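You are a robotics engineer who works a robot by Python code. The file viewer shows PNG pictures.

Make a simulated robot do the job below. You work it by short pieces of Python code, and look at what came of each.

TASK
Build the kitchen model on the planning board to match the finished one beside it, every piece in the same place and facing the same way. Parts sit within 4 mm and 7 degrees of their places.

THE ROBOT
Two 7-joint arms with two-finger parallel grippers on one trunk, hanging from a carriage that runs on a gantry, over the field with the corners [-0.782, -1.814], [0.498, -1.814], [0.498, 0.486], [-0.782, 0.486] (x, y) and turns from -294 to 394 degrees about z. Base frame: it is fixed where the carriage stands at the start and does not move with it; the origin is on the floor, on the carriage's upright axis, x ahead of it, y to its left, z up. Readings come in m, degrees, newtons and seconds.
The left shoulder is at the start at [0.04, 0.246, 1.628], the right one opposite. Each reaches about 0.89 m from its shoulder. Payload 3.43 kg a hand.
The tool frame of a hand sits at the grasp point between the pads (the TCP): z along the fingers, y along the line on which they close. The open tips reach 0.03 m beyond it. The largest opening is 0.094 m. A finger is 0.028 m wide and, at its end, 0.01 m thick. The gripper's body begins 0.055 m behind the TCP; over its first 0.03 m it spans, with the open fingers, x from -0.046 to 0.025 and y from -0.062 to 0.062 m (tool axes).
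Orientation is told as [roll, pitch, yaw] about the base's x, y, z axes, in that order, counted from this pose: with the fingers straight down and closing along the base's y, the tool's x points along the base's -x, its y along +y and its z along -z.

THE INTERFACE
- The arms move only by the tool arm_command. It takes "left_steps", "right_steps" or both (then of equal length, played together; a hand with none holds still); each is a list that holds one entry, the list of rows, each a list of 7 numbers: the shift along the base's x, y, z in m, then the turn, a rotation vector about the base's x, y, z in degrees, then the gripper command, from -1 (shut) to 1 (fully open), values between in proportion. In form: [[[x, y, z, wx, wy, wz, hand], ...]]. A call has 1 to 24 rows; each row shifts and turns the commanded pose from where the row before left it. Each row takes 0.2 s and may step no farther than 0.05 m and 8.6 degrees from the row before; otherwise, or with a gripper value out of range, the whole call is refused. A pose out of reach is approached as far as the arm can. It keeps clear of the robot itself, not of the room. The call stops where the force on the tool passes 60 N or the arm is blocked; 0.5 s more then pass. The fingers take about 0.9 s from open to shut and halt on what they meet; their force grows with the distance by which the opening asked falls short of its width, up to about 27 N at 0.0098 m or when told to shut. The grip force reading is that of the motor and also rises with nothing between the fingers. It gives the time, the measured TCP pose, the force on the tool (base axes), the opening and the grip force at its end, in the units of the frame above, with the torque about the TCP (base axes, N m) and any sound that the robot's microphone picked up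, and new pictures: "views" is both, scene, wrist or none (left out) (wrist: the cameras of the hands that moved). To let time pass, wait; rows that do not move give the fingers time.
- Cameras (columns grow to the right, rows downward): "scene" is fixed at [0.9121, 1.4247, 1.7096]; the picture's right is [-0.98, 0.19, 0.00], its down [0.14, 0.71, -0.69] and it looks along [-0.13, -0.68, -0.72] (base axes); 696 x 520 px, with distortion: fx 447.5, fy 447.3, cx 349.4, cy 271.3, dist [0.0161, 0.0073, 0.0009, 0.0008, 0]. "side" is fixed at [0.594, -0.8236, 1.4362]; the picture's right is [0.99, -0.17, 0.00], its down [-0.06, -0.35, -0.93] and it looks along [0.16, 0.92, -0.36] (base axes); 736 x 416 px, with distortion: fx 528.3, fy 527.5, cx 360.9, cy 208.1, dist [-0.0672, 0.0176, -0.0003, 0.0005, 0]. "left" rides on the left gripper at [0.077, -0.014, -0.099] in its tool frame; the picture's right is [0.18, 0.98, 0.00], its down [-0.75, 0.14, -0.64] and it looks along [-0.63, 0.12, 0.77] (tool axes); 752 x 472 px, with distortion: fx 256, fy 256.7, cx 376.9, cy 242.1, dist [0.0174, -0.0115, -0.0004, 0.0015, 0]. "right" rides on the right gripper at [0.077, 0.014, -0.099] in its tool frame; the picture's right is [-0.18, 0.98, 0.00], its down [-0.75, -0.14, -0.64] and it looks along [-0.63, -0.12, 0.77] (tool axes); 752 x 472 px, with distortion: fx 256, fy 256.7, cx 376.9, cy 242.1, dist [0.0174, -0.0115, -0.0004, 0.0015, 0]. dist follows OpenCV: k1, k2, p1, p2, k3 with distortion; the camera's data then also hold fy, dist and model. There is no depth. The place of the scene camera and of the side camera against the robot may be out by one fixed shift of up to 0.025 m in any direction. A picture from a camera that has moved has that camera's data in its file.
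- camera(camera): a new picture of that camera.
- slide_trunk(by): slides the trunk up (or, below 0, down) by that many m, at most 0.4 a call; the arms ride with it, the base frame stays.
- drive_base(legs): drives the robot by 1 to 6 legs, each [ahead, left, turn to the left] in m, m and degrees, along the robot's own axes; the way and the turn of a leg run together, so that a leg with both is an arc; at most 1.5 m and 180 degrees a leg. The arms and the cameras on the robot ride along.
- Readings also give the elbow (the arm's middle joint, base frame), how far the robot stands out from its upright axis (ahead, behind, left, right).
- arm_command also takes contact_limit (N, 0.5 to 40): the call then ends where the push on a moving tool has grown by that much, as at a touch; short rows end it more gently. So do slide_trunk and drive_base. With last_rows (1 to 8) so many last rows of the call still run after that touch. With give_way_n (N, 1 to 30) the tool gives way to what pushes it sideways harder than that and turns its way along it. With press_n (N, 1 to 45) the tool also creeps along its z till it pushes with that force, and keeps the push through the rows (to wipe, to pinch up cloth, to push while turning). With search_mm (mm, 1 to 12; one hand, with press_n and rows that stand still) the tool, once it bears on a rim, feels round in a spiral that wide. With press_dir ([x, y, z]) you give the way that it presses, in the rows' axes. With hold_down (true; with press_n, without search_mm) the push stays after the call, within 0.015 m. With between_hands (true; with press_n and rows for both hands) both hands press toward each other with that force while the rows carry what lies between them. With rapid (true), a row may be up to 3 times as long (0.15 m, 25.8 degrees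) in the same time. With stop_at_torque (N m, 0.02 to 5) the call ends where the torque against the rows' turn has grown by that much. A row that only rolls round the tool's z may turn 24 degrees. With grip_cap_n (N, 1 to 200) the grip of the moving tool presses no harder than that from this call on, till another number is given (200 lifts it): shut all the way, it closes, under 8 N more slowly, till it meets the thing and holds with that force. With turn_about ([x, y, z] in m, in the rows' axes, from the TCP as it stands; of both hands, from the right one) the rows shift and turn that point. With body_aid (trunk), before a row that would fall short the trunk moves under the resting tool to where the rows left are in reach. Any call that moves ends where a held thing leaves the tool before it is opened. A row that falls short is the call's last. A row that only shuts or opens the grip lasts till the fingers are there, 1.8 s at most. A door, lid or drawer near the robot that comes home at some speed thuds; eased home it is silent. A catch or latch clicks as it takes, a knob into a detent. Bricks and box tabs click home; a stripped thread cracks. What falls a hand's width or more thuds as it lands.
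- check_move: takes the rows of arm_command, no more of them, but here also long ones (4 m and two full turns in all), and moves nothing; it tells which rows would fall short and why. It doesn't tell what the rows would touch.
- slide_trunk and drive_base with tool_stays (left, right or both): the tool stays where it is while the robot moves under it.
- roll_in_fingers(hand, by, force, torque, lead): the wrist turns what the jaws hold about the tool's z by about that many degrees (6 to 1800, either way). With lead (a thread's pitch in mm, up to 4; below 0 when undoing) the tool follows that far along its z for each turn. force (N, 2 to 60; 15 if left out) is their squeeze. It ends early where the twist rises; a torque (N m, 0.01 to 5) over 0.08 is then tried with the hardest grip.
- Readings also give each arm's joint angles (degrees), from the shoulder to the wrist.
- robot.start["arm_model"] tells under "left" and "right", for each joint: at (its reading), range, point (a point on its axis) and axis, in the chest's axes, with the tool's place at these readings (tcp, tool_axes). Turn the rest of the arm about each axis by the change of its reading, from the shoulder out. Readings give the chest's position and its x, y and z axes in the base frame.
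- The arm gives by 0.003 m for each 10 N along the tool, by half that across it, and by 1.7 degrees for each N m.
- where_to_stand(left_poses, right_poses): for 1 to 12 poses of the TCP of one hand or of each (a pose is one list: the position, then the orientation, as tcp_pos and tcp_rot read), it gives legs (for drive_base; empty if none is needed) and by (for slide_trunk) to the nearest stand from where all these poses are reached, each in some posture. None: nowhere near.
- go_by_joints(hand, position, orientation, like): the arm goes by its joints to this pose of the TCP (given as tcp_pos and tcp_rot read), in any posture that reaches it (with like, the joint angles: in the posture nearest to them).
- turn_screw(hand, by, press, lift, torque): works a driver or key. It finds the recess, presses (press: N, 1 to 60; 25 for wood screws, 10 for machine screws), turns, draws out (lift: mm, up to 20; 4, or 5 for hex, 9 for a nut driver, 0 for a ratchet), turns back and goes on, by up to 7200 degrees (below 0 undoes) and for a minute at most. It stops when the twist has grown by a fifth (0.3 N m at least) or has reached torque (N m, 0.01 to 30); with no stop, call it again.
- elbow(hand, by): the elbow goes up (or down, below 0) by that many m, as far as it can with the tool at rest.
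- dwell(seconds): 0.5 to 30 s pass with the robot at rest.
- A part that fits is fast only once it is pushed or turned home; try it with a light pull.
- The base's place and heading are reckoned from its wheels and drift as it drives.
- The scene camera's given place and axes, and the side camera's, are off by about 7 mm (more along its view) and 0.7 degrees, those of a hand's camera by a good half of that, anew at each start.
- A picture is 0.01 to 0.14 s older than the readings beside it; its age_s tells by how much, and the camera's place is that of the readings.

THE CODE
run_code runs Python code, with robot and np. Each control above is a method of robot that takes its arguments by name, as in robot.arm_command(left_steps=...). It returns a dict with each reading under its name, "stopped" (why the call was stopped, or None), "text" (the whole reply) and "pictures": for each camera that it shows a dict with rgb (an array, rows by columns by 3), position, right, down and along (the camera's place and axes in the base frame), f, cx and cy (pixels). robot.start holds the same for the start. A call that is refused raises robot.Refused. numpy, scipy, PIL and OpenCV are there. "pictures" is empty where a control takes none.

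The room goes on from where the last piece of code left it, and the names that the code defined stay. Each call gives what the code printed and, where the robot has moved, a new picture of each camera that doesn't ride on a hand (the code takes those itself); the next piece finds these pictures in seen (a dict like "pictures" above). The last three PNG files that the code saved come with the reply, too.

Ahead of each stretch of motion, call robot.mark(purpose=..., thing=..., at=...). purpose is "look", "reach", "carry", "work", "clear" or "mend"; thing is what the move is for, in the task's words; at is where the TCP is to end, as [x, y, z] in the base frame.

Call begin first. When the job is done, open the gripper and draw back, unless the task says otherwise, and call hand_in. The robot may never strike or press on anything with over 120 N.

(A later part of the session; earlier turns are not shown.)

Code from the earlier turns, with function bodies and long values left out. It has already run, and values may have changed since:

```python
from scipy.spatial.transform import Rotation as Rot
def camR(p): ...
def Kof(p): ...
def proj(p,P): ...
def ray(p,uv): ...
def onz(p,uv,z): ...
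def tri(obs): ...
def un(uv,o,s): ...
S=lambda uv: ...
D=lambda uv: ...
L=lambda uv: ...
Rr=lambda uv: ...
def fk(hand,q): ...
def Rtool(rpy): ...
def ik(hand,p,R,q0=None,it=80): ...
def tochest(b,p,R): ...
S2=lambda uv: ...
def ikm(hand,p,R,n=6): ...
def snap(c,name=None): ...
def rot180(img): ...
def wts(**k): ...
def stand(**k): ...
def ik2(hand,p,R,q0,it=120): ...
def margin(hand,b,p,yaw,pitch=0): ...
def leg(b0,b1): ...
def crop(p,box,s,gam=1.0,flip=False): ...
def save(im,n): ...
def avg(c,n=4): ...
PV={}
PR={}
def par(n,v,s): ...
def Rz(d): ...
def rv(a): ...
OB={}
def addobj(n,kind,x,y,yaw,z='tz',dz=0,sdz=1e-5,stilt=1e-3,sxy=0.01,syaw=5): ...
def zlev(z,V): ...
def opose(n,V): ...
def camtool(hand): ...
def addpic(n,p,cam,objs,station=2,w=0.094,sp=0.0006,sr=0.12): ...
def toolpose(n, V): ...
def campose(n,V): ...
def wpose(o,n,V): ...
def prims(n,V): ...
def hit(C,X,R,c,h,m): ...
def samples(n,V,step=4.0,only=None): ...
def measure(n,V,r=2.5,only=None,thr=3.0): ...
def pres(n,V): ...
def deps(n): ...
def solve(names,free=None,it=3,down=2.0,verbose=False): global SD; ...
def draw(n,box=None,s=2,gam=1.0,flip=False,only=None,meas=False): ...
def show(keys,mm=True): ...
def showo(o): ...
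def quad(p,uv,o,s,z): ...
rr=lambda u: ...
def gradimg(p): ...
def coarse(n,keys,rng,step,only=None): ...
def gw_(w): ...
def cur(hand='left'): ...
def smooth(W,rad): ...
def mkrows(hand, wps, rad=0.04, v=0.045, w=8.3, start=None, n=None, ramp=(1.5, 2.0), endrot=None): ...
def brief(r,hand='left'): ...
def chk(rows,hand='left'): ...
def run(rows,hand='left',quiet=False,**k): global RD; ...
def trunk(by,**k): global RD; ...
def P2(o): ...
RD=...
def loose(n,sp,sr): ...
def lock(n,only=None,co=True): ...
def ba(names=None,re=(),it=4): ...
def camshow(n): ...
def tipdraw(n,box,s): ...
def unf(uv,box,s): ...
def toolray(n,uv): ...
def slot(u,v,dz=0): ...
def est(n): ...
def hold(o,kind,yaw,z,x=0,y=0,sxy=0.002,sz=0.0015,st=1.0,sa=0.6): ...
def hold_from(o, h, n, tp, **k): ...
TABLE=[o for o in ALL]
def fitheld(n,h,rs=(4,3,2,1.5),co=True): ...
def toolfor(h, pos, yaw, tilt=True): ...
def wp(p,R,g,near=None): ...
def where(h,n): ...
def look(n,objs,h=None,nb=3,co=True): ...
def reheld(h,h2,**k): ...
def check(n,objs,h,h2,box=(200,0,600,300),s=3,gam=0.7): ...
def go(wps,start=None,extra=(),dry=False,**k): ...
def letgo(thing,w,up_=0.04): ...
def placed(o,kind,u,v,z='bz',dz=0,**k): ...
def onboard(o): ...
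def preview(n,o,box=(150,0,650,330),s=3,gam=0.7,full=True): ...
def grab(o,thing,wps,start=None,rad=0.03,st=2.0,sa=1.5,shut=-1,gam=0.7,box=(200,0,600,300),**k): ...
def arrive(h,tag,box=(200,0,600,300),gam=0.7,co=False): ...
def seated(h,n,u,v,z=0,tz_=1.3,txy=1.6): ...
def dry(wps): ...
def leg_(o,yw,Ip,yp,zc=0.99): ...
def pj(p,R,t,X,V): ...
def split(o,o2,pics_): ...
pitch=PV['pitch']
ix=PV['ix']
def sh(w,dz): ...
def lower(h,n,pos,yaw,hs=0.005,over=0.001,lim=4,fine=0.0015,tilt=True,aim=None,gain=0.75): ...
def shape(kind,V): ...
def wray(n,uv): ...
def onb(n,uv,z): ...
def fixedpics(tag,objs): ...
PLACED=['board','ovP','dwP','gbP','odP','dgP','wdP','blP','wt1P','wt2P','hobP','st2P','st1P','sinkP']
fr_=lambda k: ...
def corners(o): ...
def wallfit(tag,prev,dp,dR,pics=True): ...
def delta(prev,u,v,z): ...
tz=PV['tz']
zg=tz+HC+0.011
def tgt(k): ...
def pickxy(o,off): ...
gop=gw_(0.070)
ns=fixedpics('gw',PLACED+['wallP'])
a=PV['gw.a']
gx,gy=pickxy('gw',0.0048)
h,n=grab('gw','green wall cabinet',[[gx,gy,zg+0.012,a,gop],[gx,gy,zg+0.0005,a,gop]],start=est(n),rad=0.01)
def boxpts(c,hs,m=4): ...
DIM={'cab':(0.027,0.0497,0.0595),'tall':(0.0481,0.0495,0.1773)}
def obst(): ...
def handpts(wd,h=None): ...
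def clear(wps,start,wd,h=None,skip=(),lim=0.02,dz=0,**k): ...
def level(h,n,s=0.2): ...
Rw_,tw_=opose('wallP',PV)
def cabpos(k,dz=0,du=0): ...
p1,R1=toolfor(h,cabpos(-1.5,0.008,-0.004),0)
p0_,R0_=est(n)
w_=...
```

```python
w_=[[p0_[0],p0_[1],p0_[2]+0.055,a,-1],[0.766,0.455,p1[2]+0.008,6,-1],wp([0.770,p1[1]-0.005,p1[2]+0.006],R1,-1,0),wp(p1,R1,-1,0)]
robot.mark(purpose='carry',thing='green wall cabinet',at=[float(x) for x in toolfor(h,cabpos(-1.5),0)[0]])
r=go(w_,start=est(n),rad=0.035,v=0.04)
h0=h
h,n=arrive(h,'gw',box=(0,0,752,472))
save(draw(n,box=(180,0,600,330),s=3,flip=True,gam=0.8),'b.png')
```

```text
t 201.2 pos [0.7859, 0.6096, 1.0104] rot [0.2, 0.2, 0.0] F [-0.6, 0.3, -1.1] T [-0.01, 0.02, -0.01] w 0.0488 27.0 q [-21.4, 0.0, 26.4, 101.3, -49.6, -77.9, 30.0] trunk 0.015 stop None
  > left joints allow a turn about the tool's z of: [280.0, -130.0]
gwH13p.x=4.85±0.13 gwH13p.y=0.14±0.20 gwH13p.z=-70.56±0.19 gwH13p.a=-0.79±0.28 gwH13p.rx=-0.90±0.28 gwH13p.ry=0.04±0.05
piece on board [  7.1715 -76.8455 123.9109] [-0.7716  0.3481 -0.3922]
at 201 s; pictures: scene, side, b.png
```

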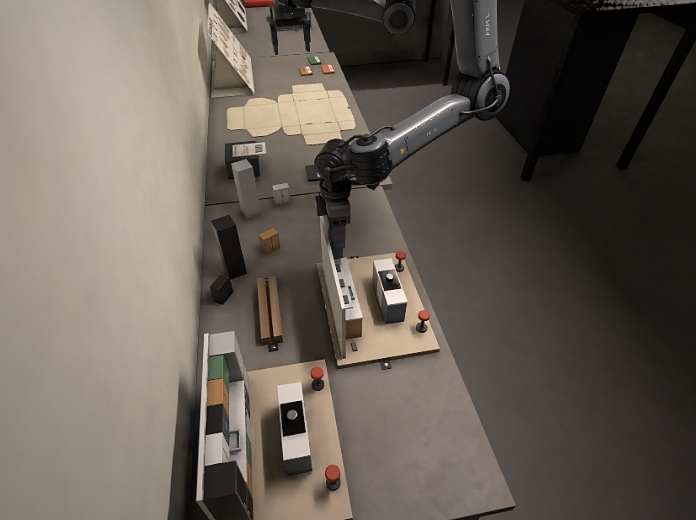

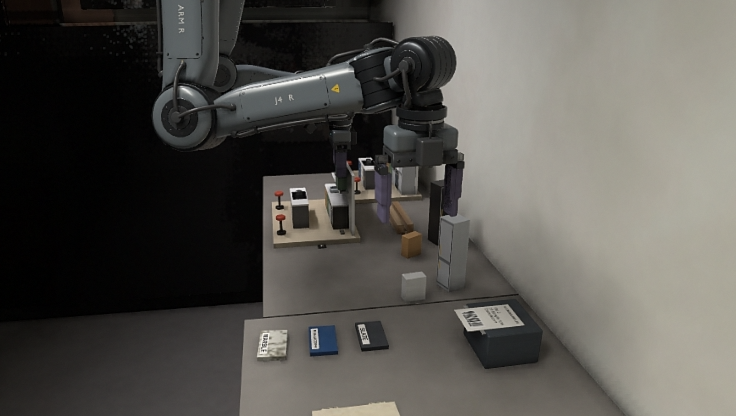

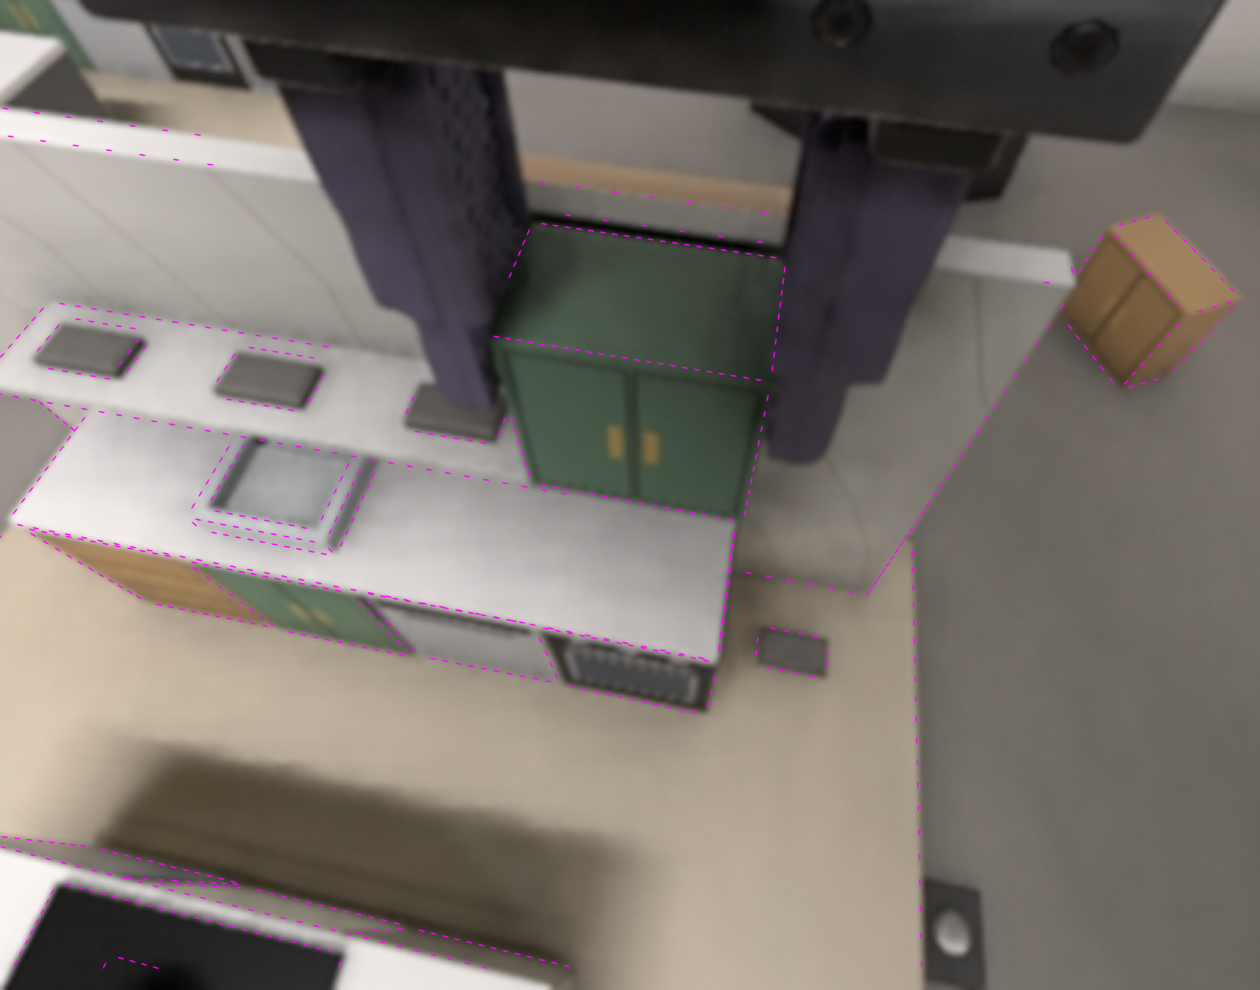

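```python
PV['fsd']=0.012; PV['fsx']=-0.0177
NS=[n,'a_gw','a_wall','sc_gw','si_gw']
for k in('fsd','fsx','fsw','fsh','fd','fz'): print(k,PR[k])
for r_ in(1.5,1.2,1.2):
    for nn in NS: measure(nn,PV,r_,thr=2.0)
    solve(NS,free=lambda k:k.split('.')[0] in['wallP',n,'fsd','fsx','fsw','fd','a_gw'],down=1.5)
show(['fsd','fsx','fsw','fd']); showo('wallP'); onboard('wallP'); corners('wallP')
# held piece: square in the pads, as gripped
for s_,v_,sg in(('a',0,0.2),('rx',0,0.2),('z',PV[h0+'.z'],0.0003)): PV[f'{h}.{s_}']=v_; PR[f'{h}.{s_}']=(v_,sg)
fitheld(n,h,rs=(1.5,1.2),co=False); where(h,n)
print(est(n)[0],est(n)[1].as_euler('xyz',degrees=True))
save(draw(n,box=(180,60,520,260),s=4,flip=True,gam=0.9),'b.png')
```

```text
fsd (0.011, 0.002)
fsx (-0.016, 0.002)
fsw (0.023, 0.002)
fsh (0.003, 0.001)
fd (0.025, 0.002)
fz (0.135, 0.004)
fsd=12.35±0.13 fsx=-17.77±0.06 fsw=23.81±0.12 fd=27.03±0.06
wallP.x=811.89±0.10 wallP.y=685.66±0.10 wallP.z=-1.03±0.07 wallP.a=-0.06±0.02 wallP.rx=0.02±0.03 wallP.ry=0.05±0.05
wallP [ 28.75  -1.   -16.88] [-0.08  0.05  0.02]
-1 0 [  28.54 -154.05  -16.93]
-1 0.1993177016235443 [  28.71 -154.12  182.38]
1 0 [ 28.96 152.04 -16.83]
1 0.1993177016235443 [ 29.12 151.98 182.48]
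gwH13p.x=4.78±0.13 gwH13p.y=0.26±0.15 gwH13p.z=-70.47±0.20 gwH13p.a=-0.07±0.16 gwH13p.rx=-0.05±0.16 gwH13p.ry=0.04±0.05
[0.7857 0.609  1.0112] [0.4096 0.3483 0.0589]
at 201 s; pictures: b.png
```

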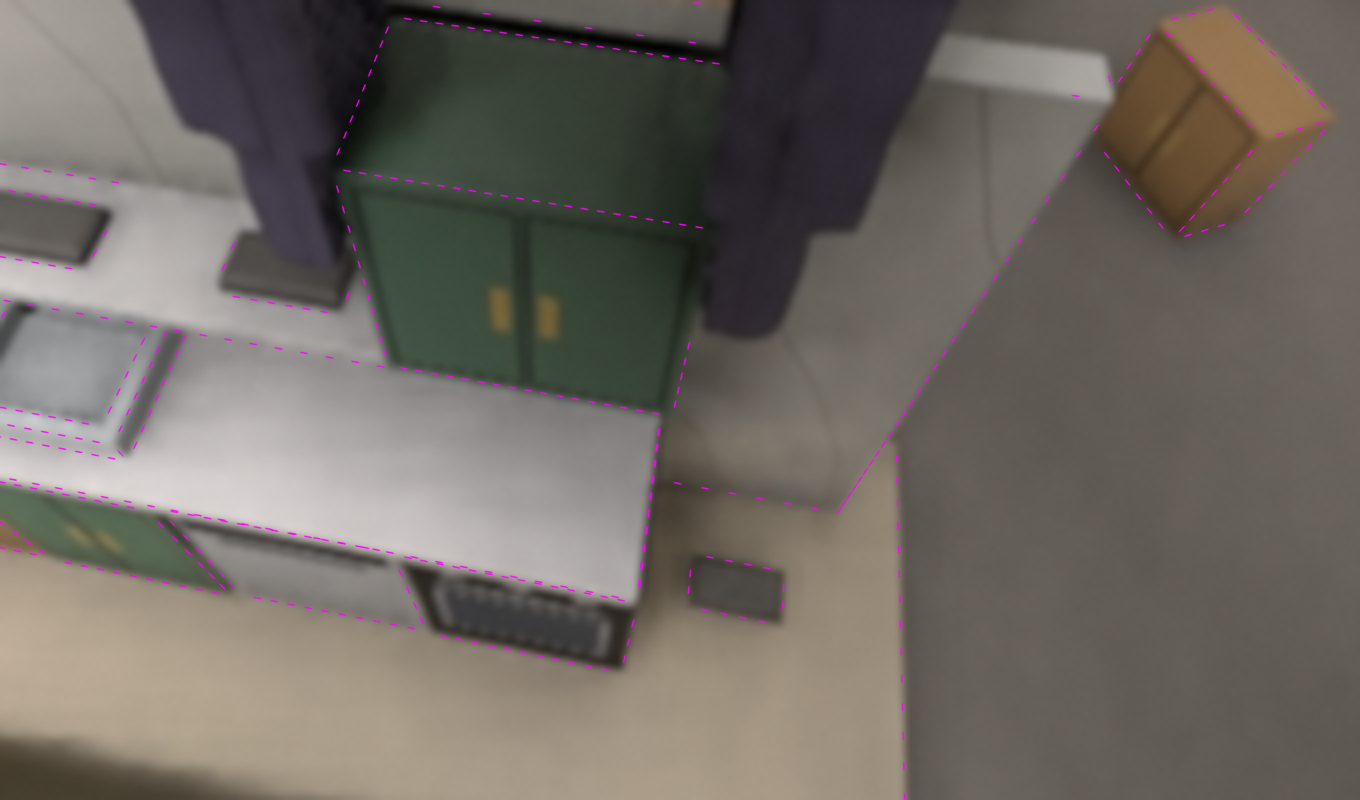

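```python
def cabpos(k,dz=0,du=0):
    Rw_,tw_=opose('wallP',PV); return tw_+Rw_@np.array([PV['fsx']+du,k*pitch,PV['fz']+dz])
print(where(h,n), (cabpos(-1.5)-slot(0,0,0))*1000)
r=lower(h,n,cabpos(-1.5,0,-0.0004),0,hs=0.0055,over=0.0018,lim=3,aim=(p1,R1))
h2=h+'q'; n2='q_gw'
check(n2,TABLE,h,h2,box=(180,60,560,280))
```

```text
(array([  6.8703, -76.8451, 124.0945]), array([-0.0318,  0.3884,  0.3577])) [ 11.0179 -77.6811 115.6655]
correction [ 3.3169 -0.3625 -2.9563] [-0.2994 -0.3024  0.0189] seat z 1.0027 rows 7
t 203.1 pos [0.7896, 0.6075, 1.0031] rot [0.0, -0.3, 0.0] F [0.1, -0.9, 0.7] T [-0.03, -0.01, -0.01] w 0.0488 27.0 q [-21.7, 1.8, 24.4, 99.9, -47.5, -75.8, 30.2] trunk 0.015 stop stopped in row 7 (left hand): the force on the tool changed by as much as was asked; the commanded pose now lies on the row's line, as far along as the tool got
  > left joints allow a turn about the tool's z of: [280.0, -120.0]
  > stopped in row 7 (left hand): the force on the tool changed by as much as was asked; the commanded pose now lies on the row's line, as far along as the tool got
gwH13pq.x=4.77±0.13 gwH13pq.y=0.28±0.15 gwH13pq.z=-70.60±0.26 gwH13pq.a=-0.09±0.17 gwH13pq.rx=-0.15±0.16 gwH13pq.ry=0.05±0.05
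piece on board [ 11.5973 -78.0874 116.6297] [-0.1097 -0.1284  0.0091]
at 203 s; pictures: scene, side, a.png
```

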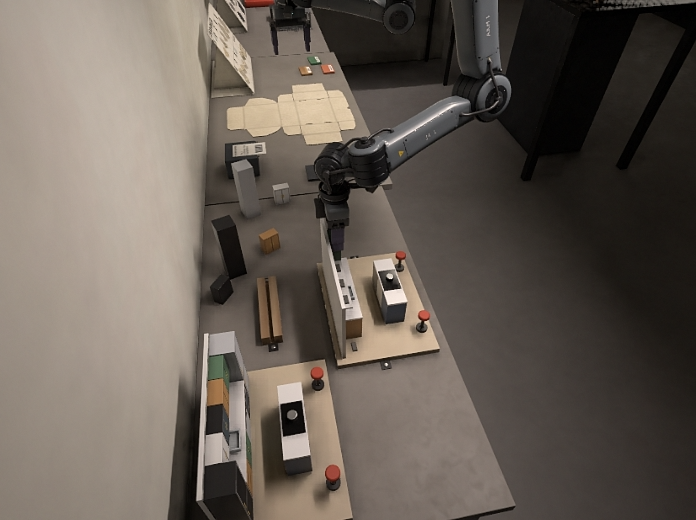

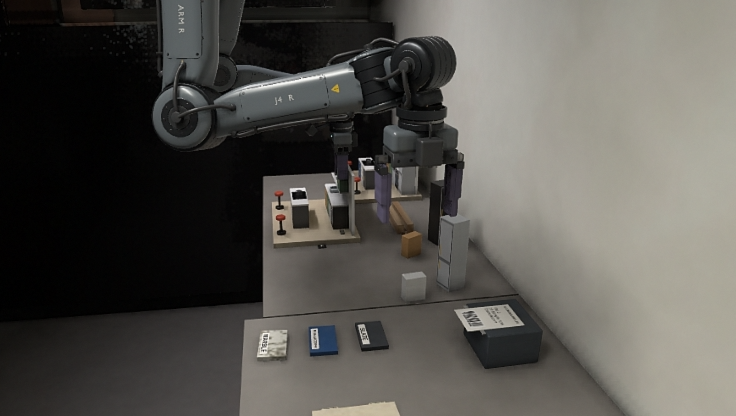

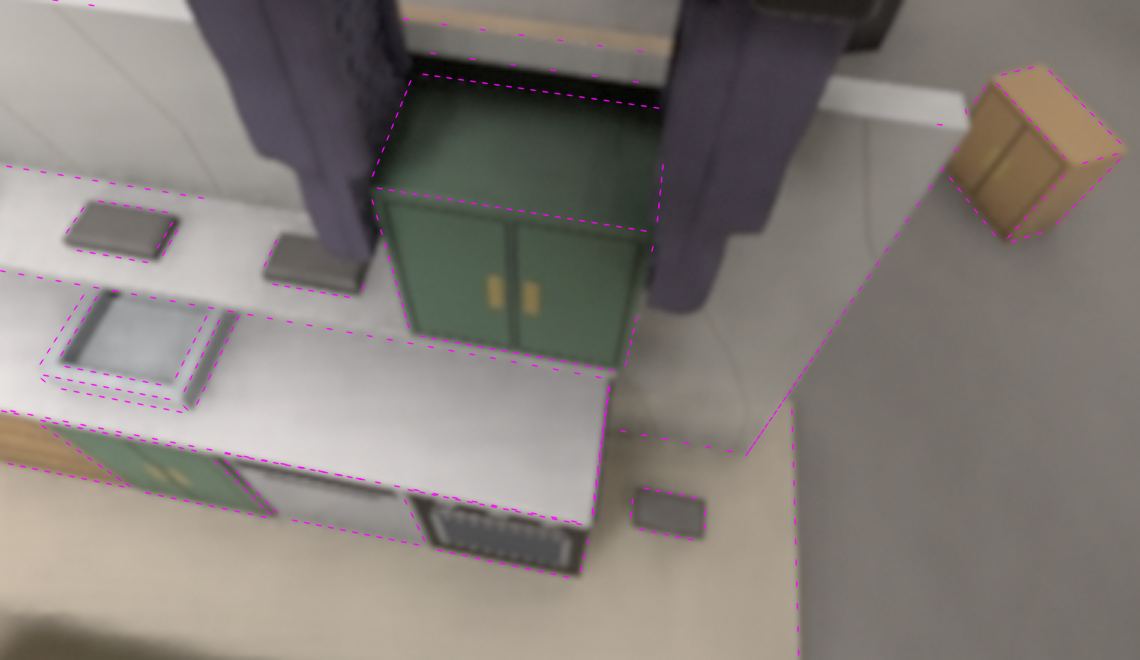

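```python
def onw(n,uv,z):
    C,d=wray(n,uv); return np.round(C+d*(z-C[2])/d[2],4)
for uv in[(1000,560),(1020,740),(1045,940)]:
    print('a_wall',onw('a_wall',unf(uv,(0,0,752,472),2),tz))
for uv in[(1100,350),(1340,445)]:
    print('a_gw',onw('a_gw',unf(uv,(0,0,752,472),2),tz))
for uv in[(1215,510),(1300,730),(1390,930)]:
    print('p_wall',onw('p_wall',unf(uv,(0,0,752,472),2),tz))
sc=avg('scene',5); sd=avg('side',5)
save(crop(sc,(185,190,305,350),7,gam=0.55),'a.png')
save(crop(sd,(280,20,520,250),5,gam=0.7),'b.png')
print(robot.start['arm_model']['left'])
print(RD['left_joint angles'],RD['right_joint angles'],RD['right_tcp_pos'])
```

```text
a_wall [1.1563 0.8116 0.8007]
a_wall [1.152  0.6823 0.8007]
a_wall [1.1509 0.5886 0.8007]
a_gw [1.1499 0.3386 0.8007]
a_gw [1.149  0.215  0.8007]
p_wall [1.1577 0.9034 0.8007]
p_wall [1.1472 0.7411 0.8007]
p_wall [1.1537 0.6479 0.8007]
{'at': [15.19, 6.91, 19.18, 83.02, 8.06, -99.71, -28.24], 'range': [[-66.0, 170.0], [-23.0, 147.0], [-147.0, 147.0], [2.0, 144.0], [-84.0, 84.0], [-115.0, 115.0], [-172.0, 172.0]], 'point': [[0.04, 0.1732, 0.0], [0.04, 0.2462, 0.0], [0.0664, 0.2584, -0.0974], [0.1563, 0.2972, -0.3156], [0.4231, 0.3954, -0.2992], [0.4909, 0.4319, -0.286], [0.4909, 0.4319, -0.341]], 'axis': [[0.0, -1.0, 0.0], [0.9651, 0.0, 0.262], [-0.2601, -0.1204, 0.958], [0.3468, -0.9376, -0.0236], [-0.1486, -0.0798, 0.9857], [0.4732, -0.8809, 0.0], [0.0, 0.0, 1.0]], 'slides': [False, False, False, False, False, False, False], 'tcp': [0.4909, 0.4319, -0.476], 'tool_axes': [[-1.0, -0.0001, 0.0], [-0.0001, 1.0, 0.0], [0.0, 0.0, -1.0]]}
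[-21.7, 1.8, 24.4, 99.9, -47.5, -75.8, 30.2] [-9.2, 10.1, 11.5, 115.2, 34.0, -111.2, 37.1] [0.8009, -0.149, 1.1756]
at 203 s; pictures: a.png, b.png
```

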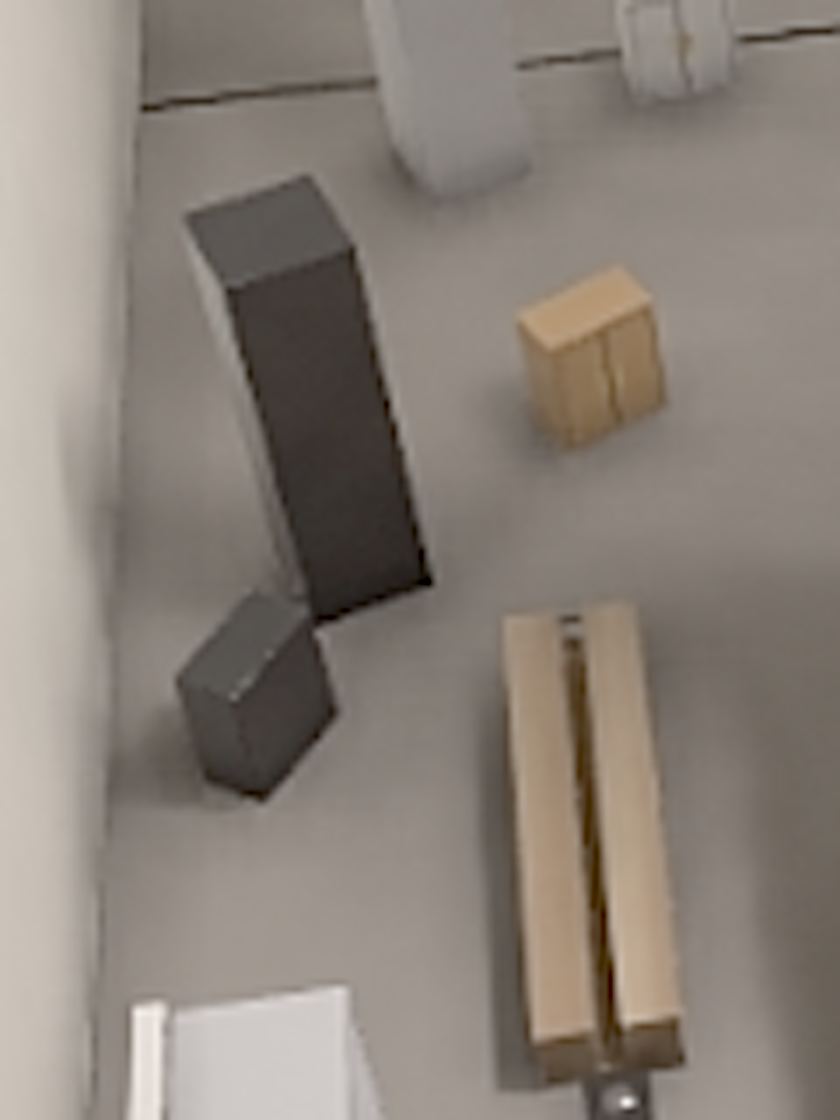

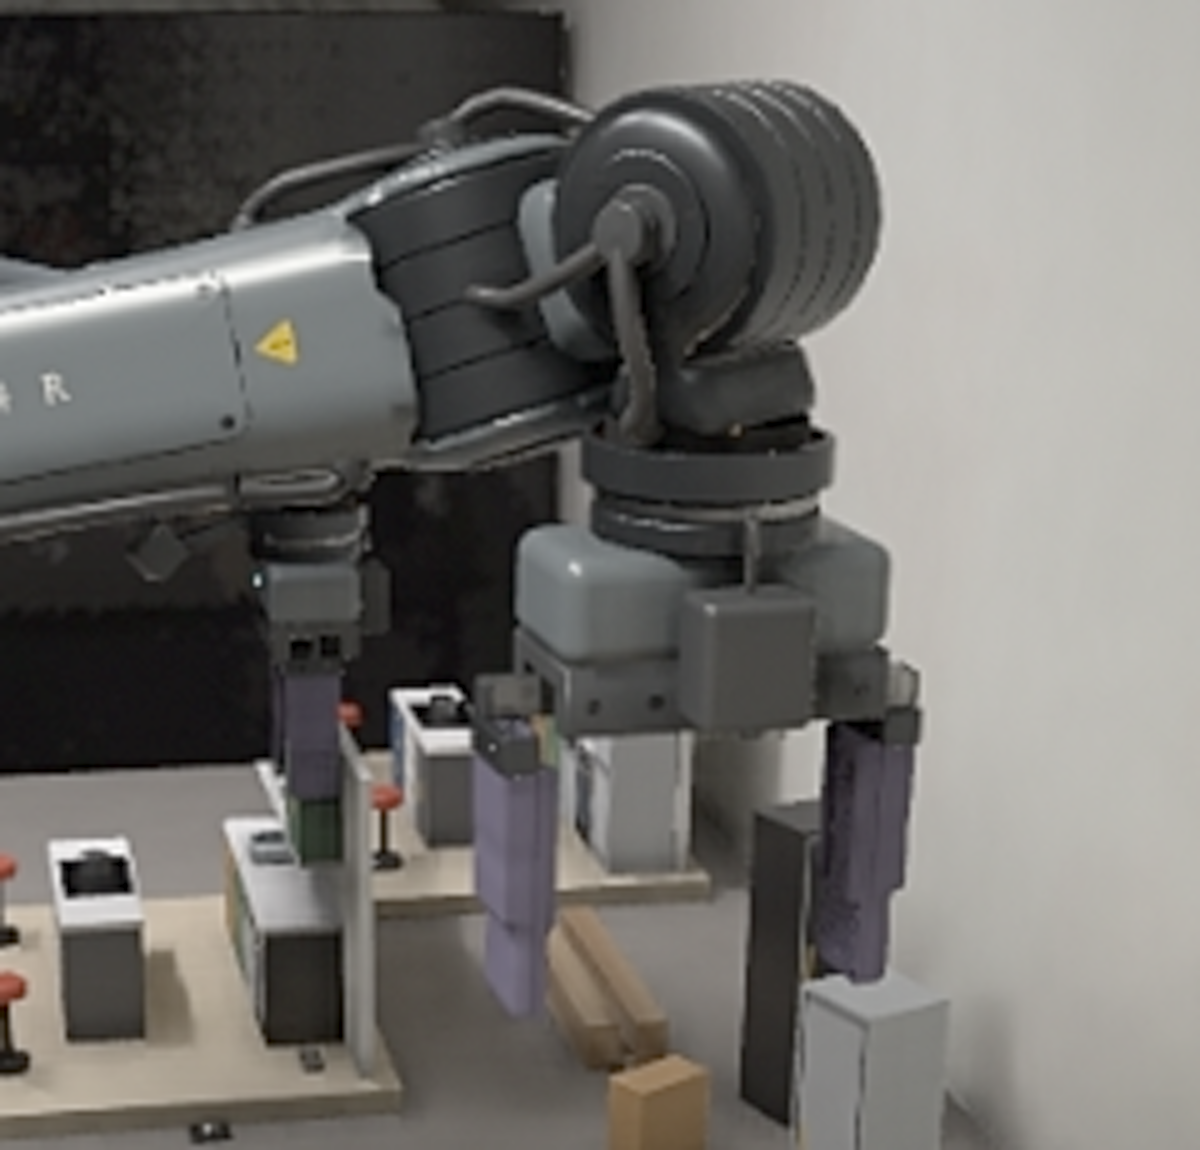

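```python
DIM['tall']=(PV['DT'],0.0495,PV['HT'])
zt=tz+PV['HT']+0.011; a=PV['pa.a']; px,py=pickxy('pa',0.0); T=slot(0,2.5*pitch,0); zT=T[2]+PV['HT']+0.011
p0_=cur()[0]
w_=[[p0_[0],p0_[1],1.048,0],[0.90,0.56,1.055,45],[px,py,zt+0.06,a],[px,py,zt,a],[px,py,zt+0.05,a],[0.92,0.76,1.085,40],[0.855,0.888,1.09,5],[0.775,0.888,1.075,0],[0.777,0.835,1.02,0],[T[0],T[1],zT,0],[T[0],T[1],zT+0.05,0]]
dry(w_)
# bw afterwards
b=PV['bw.a']-180; bx,by=pickxy('bw',0.003); tx_,ty_=cabpos(0.5)[:2]
for dz in(0.10,0.14,0.18):
    print(dz+0.015,end=' '); dry(sh([[0.9,0.7,1.05-dz,-15],[bx-0.03,by,1.06-dz,b],[bx,by,zg+0.04,b],[bx,by,zg,b]],dz))
print('carry bw'); dry([[0.9,0.7,1.05,-15],[bx-0.03,by,1.04,b],[0.9,0.68,1.09,-120],[0.78,ty_,1.09,-180],[0.785,ty_,1.003,-180],[0.785,ty_,1.05,-180]])
dry([[0.9,0.7,1.05,-15],[bx-0.03,by,1.04,b],[0.9,0.68,1.09,90],[0.78,ty_,1.09,180],[0.785,ty_,1.003,180],[0.785,ty_,1.05,180]])
```

```text
11 every row is in reach
0.115 4 every row is in reach
0.15500000000000003 4 every row is in reach
0.195 4 every row is in reach
carry bw
6 every row is in reach
7 every row is in reach
at 203 s; pictures: scene, side
```

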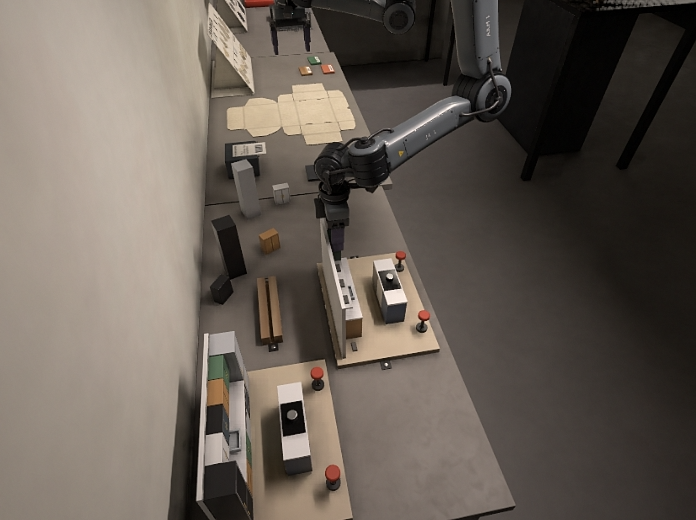

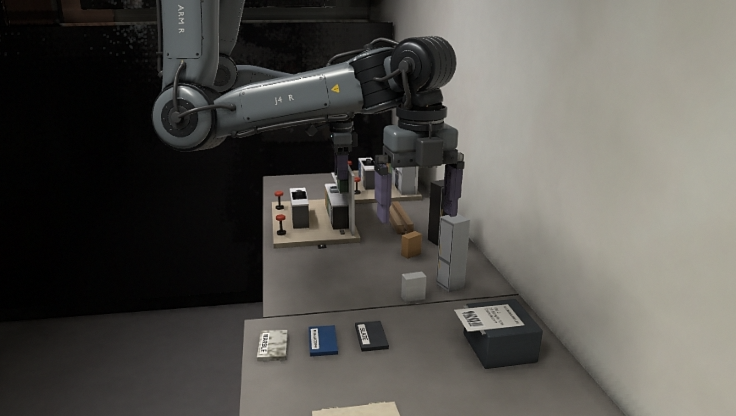

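```python
robot.mark(purpose='clear',thing='green wall cabinet',at=[float(p0_[0]),float(p0_[1]),1.05])
r=run([[0,0,0,0,0,0,gw_(0.066)]],quiet=True)
def placedcab(o,k):
    c=cabpos(k); addobj(o+'P','cab',c[0],c[1],0,z='bz',dz=c[2]-slot(0,0,0)[2],sdz=0.0007,stilt=0.5,sxy=0.001,syaw=1); TABLE.append(o+'P')
placedcab('gw',-1.5)
gop=gw_(0.072)
w_=[[p0_[0]-0.003,p0_[1],1.056,0,gw_(0.066)],[0.90,0.56,1.06,40,gop],[px-0.01,py,zt+0.065,a,gop],[px,py,zt+0.032,a,gop]]
clear(w_,None,0.066,rad=0.02)
robot.mark(purpose='reach',thing='black pantry',at=[float(px),float(py),float(zt)])
r=go(w_,rad=0.02)
n='a_pa'; look(n,TABLE)
for r_ in(2,1.5):
    measure(n,PV,r_); solve([n],free=lambda k:k.split('.')[0] in['pa'],down=1.5)
showo('pa'); print(est(n)[0],est(n)[1].as_euler('xyz',degrees=True))
save(draw(n,box=(0,0,752,472),s=2,flip=True,gam=0.6),'a.png')
```

```text
17 rows; tips-wallP 3.3@1, fing-wallP 4.5@0, fing-gwP 6.2@0, tips-gwP 6.7@0, tips-pa 15.4@16
t 207.8 pos [1.0574, 0.4901, 1.0217] rot [-0.1, 0.1, 109.1] F [0.0, -0.4, 0.7] T [0.01, 0.03, -0.02] w 0.0716 0.1 q [20.6, -0.7, 2.5, 59.1, 8.3, -79.4, 104.8] trunk 0.015 stop None
  > left joints allow a turn about the tool's z of: [360.0, -200.0]
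pa.x=1057.69±0.06 pa.y=489.55±0.05 pa.a=108.43±0.17
[1.0558 0.4914 1.0208] [ -0.028    0.2695 109.1598]
at 208 s; pictures: scene, side, a.png
```

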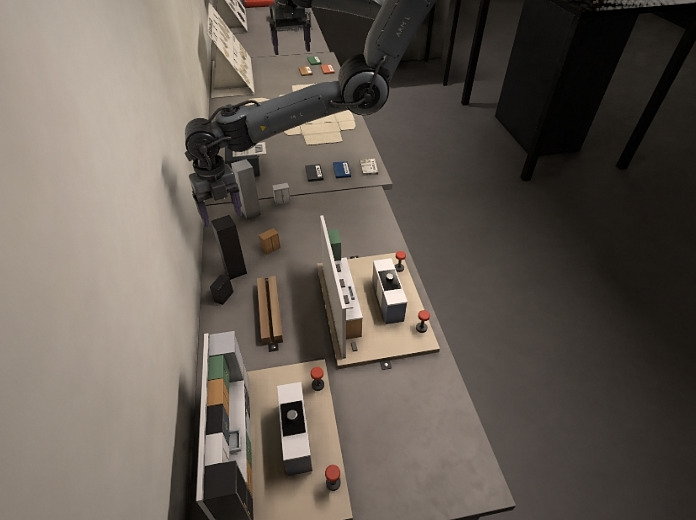

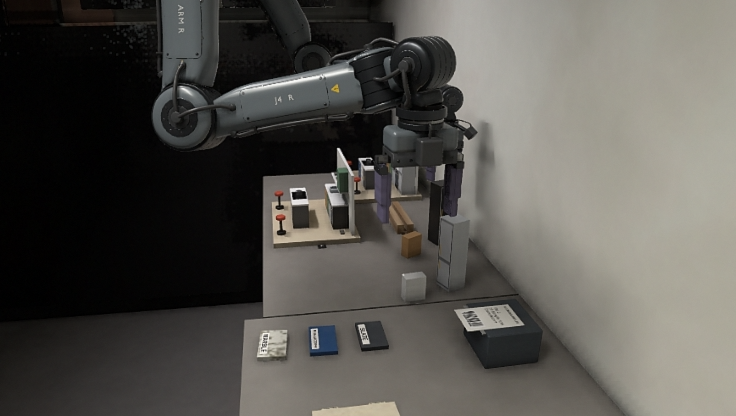

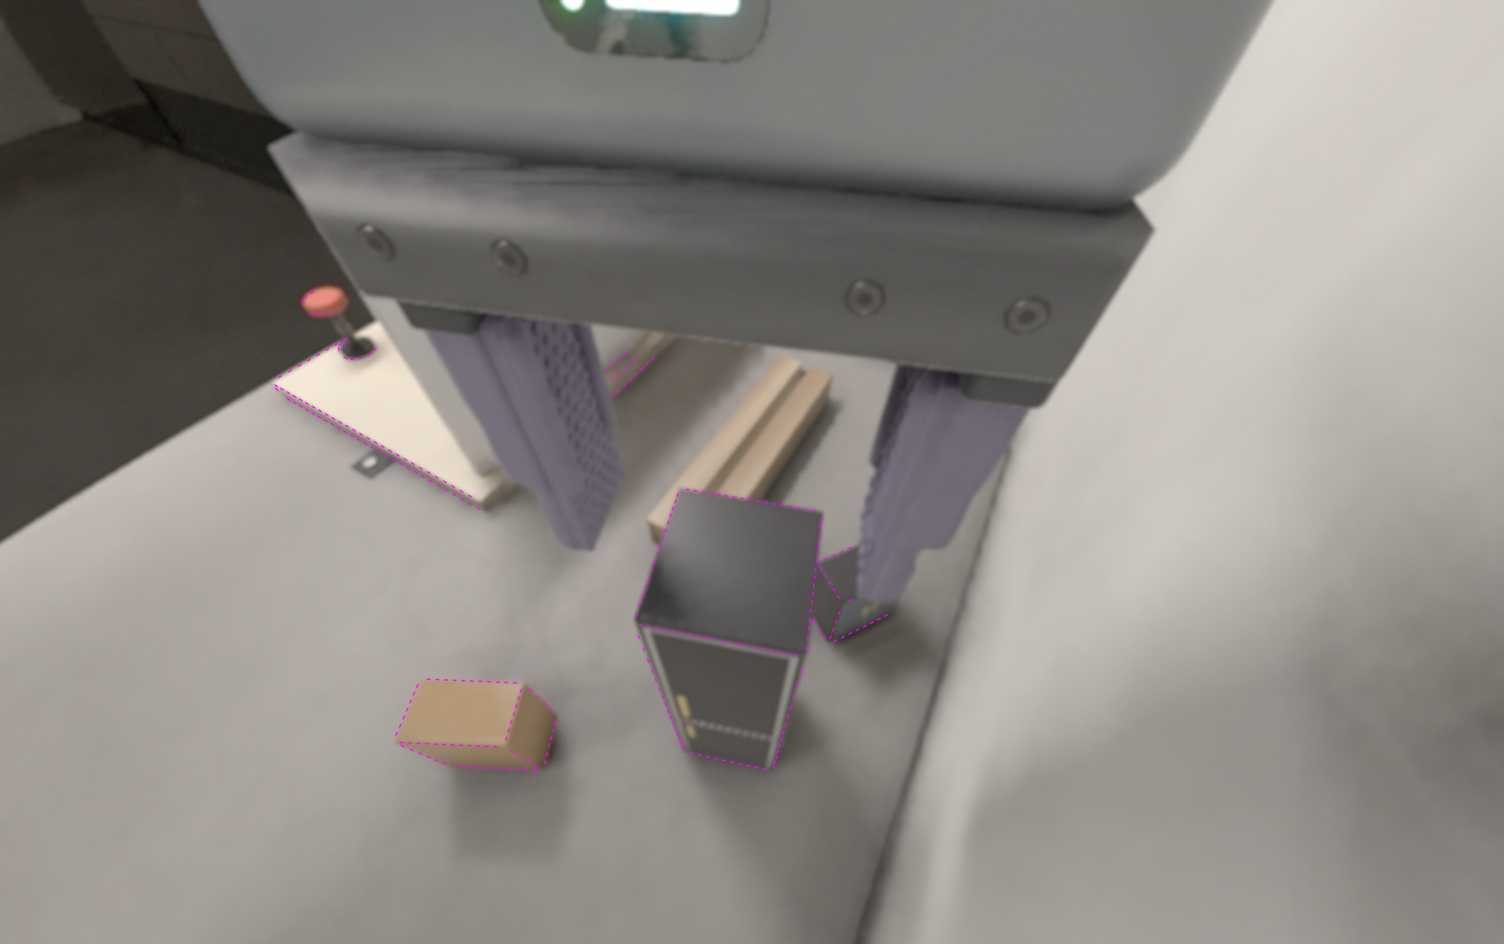

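```python
a=PV['pa.a']; px,py=pickxy('pa',0.0)
h,n=grab('pa','black pantry',[[px,py,zt+0.012,a,gop],[px,py,zt+0.0005,a,gop]],start=est(n),rad=0.01)
h0=h; level(h,n,0.08)
save(draw(n,box=(250,60,500,260),s=5,flip=True,gam=0.6),'b.png')
# the finished model's stool and island as obstacles
_obst=obst
def obst():
    O=_obst(); I=np.eye(3); zb=slot(0,0,0)[2]
    O['refstool']=(I,np.array([0.883,0.897,zb+0.027]),np.array([.015,.015,.028]))
    O['refisl']=(I,np.array([0.943,1.002,zb+0.047]),np.array([.026,.078,.047]))
    O['room']=(I,np.array([1.251,0.6,1.2]),np.array([.1,2,.6]))
    O['stand']=(I,np.array([0.972,0.656,tz+0.016]),np.array([.03,.125,.016]))
    return O
p1,R1=toolfor(h,slot(-0.002,2.5*pitch+0.004,0.009),0); print(p1,R1.as_euler('xyz',degrees=True))
p0_,R0_=est(n)
w_=[[p0_[0]-0.004,p0_[1],p0_[2]+0.05,a,-1],[0.93,0.72,1.095,45,-1],[0.875,0.888,1.10,8,-1],[0.778,0.892,1.085,0,-1],wp(p1+[-0.002,0.02,0.012],R1,-1,0),wp(p1,R1,-1,0)]
clear(w_,est(n),0.049,h,rad=0.03,lim=0.04); go(w_,start=est(n),rad=0.03,dry=True)
```

```text
t 209.9 pos [1.0597, 0.4874, 0.9913] rot [0.2, -0.1, 108.6] F [-0.3, -0.6, 2.6] T [-0.04, 0.04, 0.03] w 0.0497 27.1 q [24.0, -0.2, 2.6, 48.9, 4.3, -73.2, 108.0] trunk 0.015 stop None
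  > left joints allow a turn about the tool's z of: [360.0, -200.0]
paH14.x=2.43±0.28 paH14.y=2.30±0.19 paH14.z=-189.38±0.16 paH14.a=0.28±0.16 paH14.rx=0.73±0.07 paH14.ry=-0.84±0.09
paH14.x=1.21±0.20 paH14.y=2.25±0.20 paH14.z=-190.58±0.16 paH14.a=0.51±0.25 paH14.rx=0.71±0.07 paH14.ry=0.00±0.07
[0.7799 0.8185 1.0162] [-0.7082 -0.002  -0.5147]
19 rows; held-wallP 2.8@18, held-row 5.2@18, held-board 8.7@18, tips-wallP 14.5@18, held-shelf 14.7@18, held-bw 15.2@2, fing-wallP 15.4@18, held-studs 22.0@18, body-room 22.3@0, held-stand 23.9@2, cam-room 25.6@0, held-refisl 32.4@13, held-refstool 32.4@14
19 every row is in reach
at 210 s; pictures: scene, side, b.png
```

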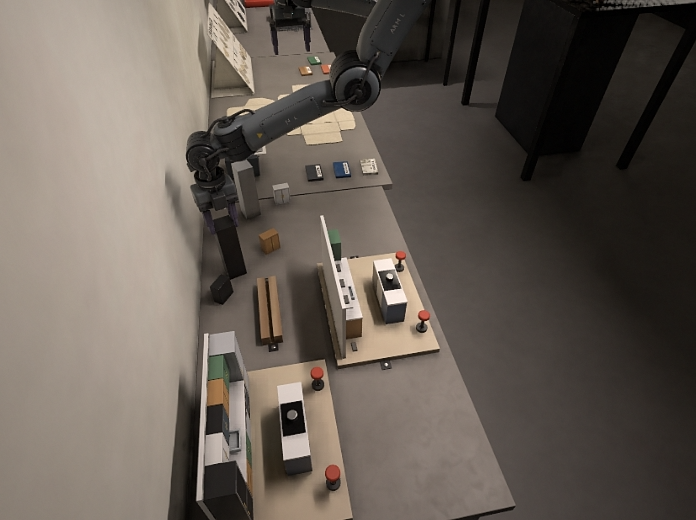

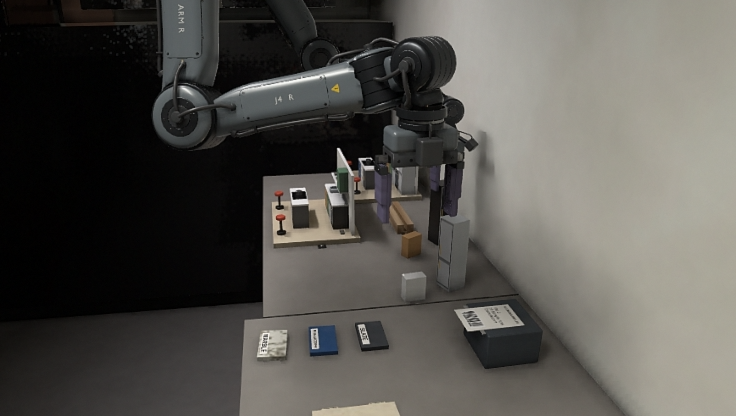

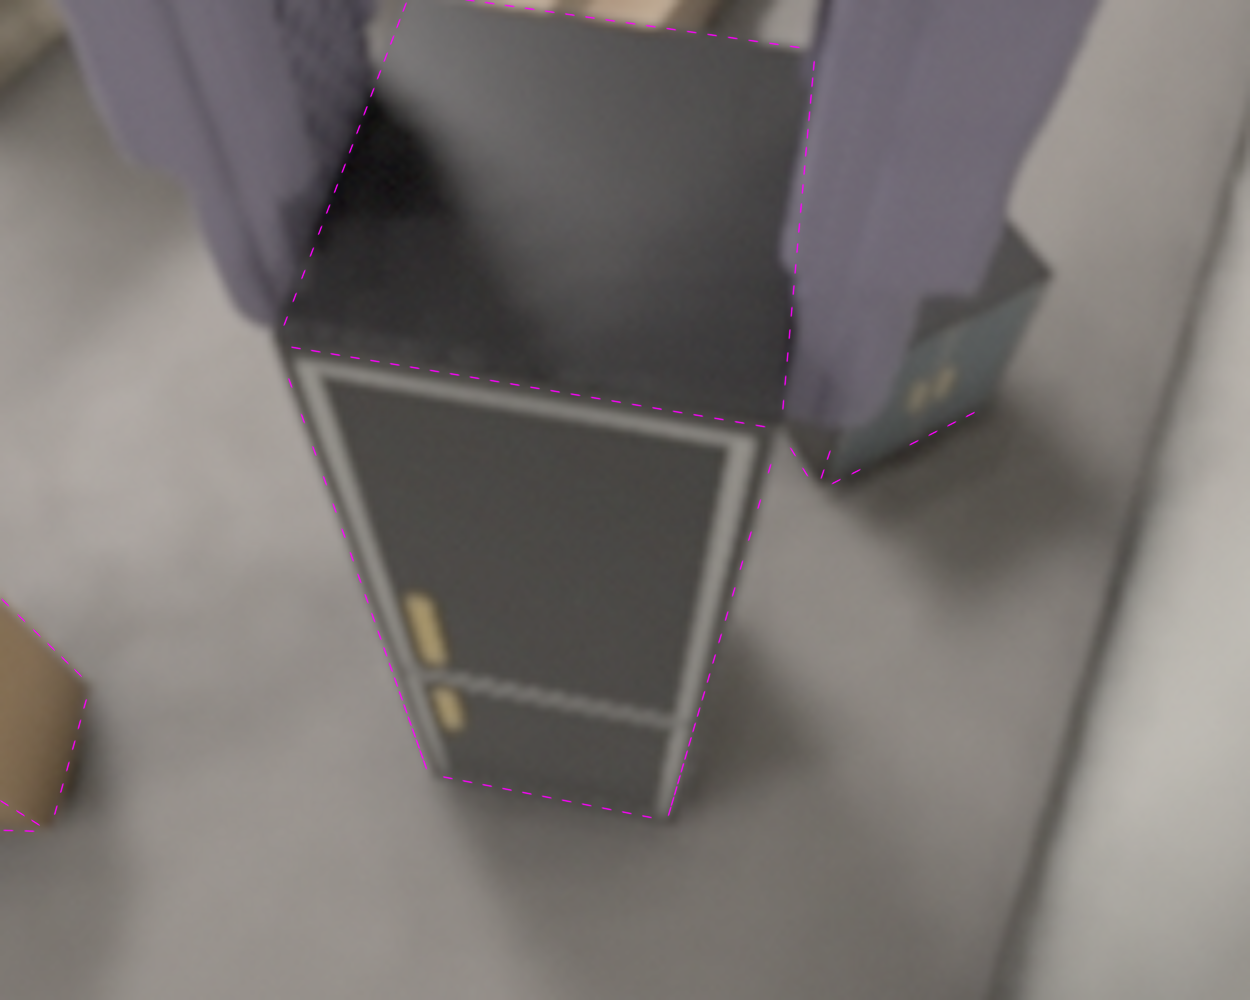

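```python
for s_,v_,sg in(('a',0,0.3),('rx',0.15,0.4),('y',0.0005,0.0015)): PV[f'{h}.{s_}']=v_; PR[f'{h}.{s_}']=(v_,sg)
PR[h+'.ry']=(0,0.4)
p1,R1=toolfor(h,slot(-0.0035,2.5*pitch+0.0045,0.0095),0); print(p1,R1.as_euler('xyz',degrees=True))
w_=[[p0_[0]-0.006,p0_[1]-0.002,p0_[2]+0.06,a,-1],[0.94,0.69,1.095,48,-1],[0.878,0.89,1.095,5,-1],[0.768,0.894,1.08,0,-1],wp(p1+[-0.005,0.016,0.010],R1,-1,0),wp(p1,R1,-1,0)]
clear(w_[:-2],est(n),0.049,h,rad=0.03,lim=0.04)
robot.mark(purpose='carry',thing='black pantry',at=[float(x) for x in toolfor(h,slot(0,2.5*pitch,0),0)[0]])
r=go(w_,start=est(n),rad=0.03,v=0.04)
h,n=arrive(h,'pa',box=(0,0,752,472))
save(draw(n,box=(200,60,560,300),s=4,flip=True,gam=0.8),'b.png')
```

```text
[0.7784 0.8189 1.0167] [-0.15  -0.002  0.   ]
18 rows; held-bw 19.5@3, body-room 22.4@0, cam-room 25.7@0, held-wallP 27.4@15, held-refstool 28.1@15, held-refisl 29.8@14, held-stand 30.8@2
t 214.7 pos [0.7767, 0.8185, 1.0161] rot [-0.7, -0.2, -0.1] F [0.1, 0.5, -2.9] T [-0.01, -0.02, 0.01] w 0.0497 27.2 q [-5.9, 6.9, 61.0, 80.7, -58.4, -79.3, 2.8] trunk 0.015 stop None
  > left joints allow a turn about the tool's z of: [250.0, -360.0]
paH14p.x=0.70±0.11 paH14p.y=0.34±0.17 paH14p.z=-190.31±0.20 paH14p.a=-0.18±0.15 paH14p.rx=-0.03±0.07 paH14p.ry=-0.21±0.04
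piece on board [ -4.3264 130.1226   8.7633] [-0.3426 -0.1824 -0.6911]
at 215 s; pictures: scene, side, b.png
```

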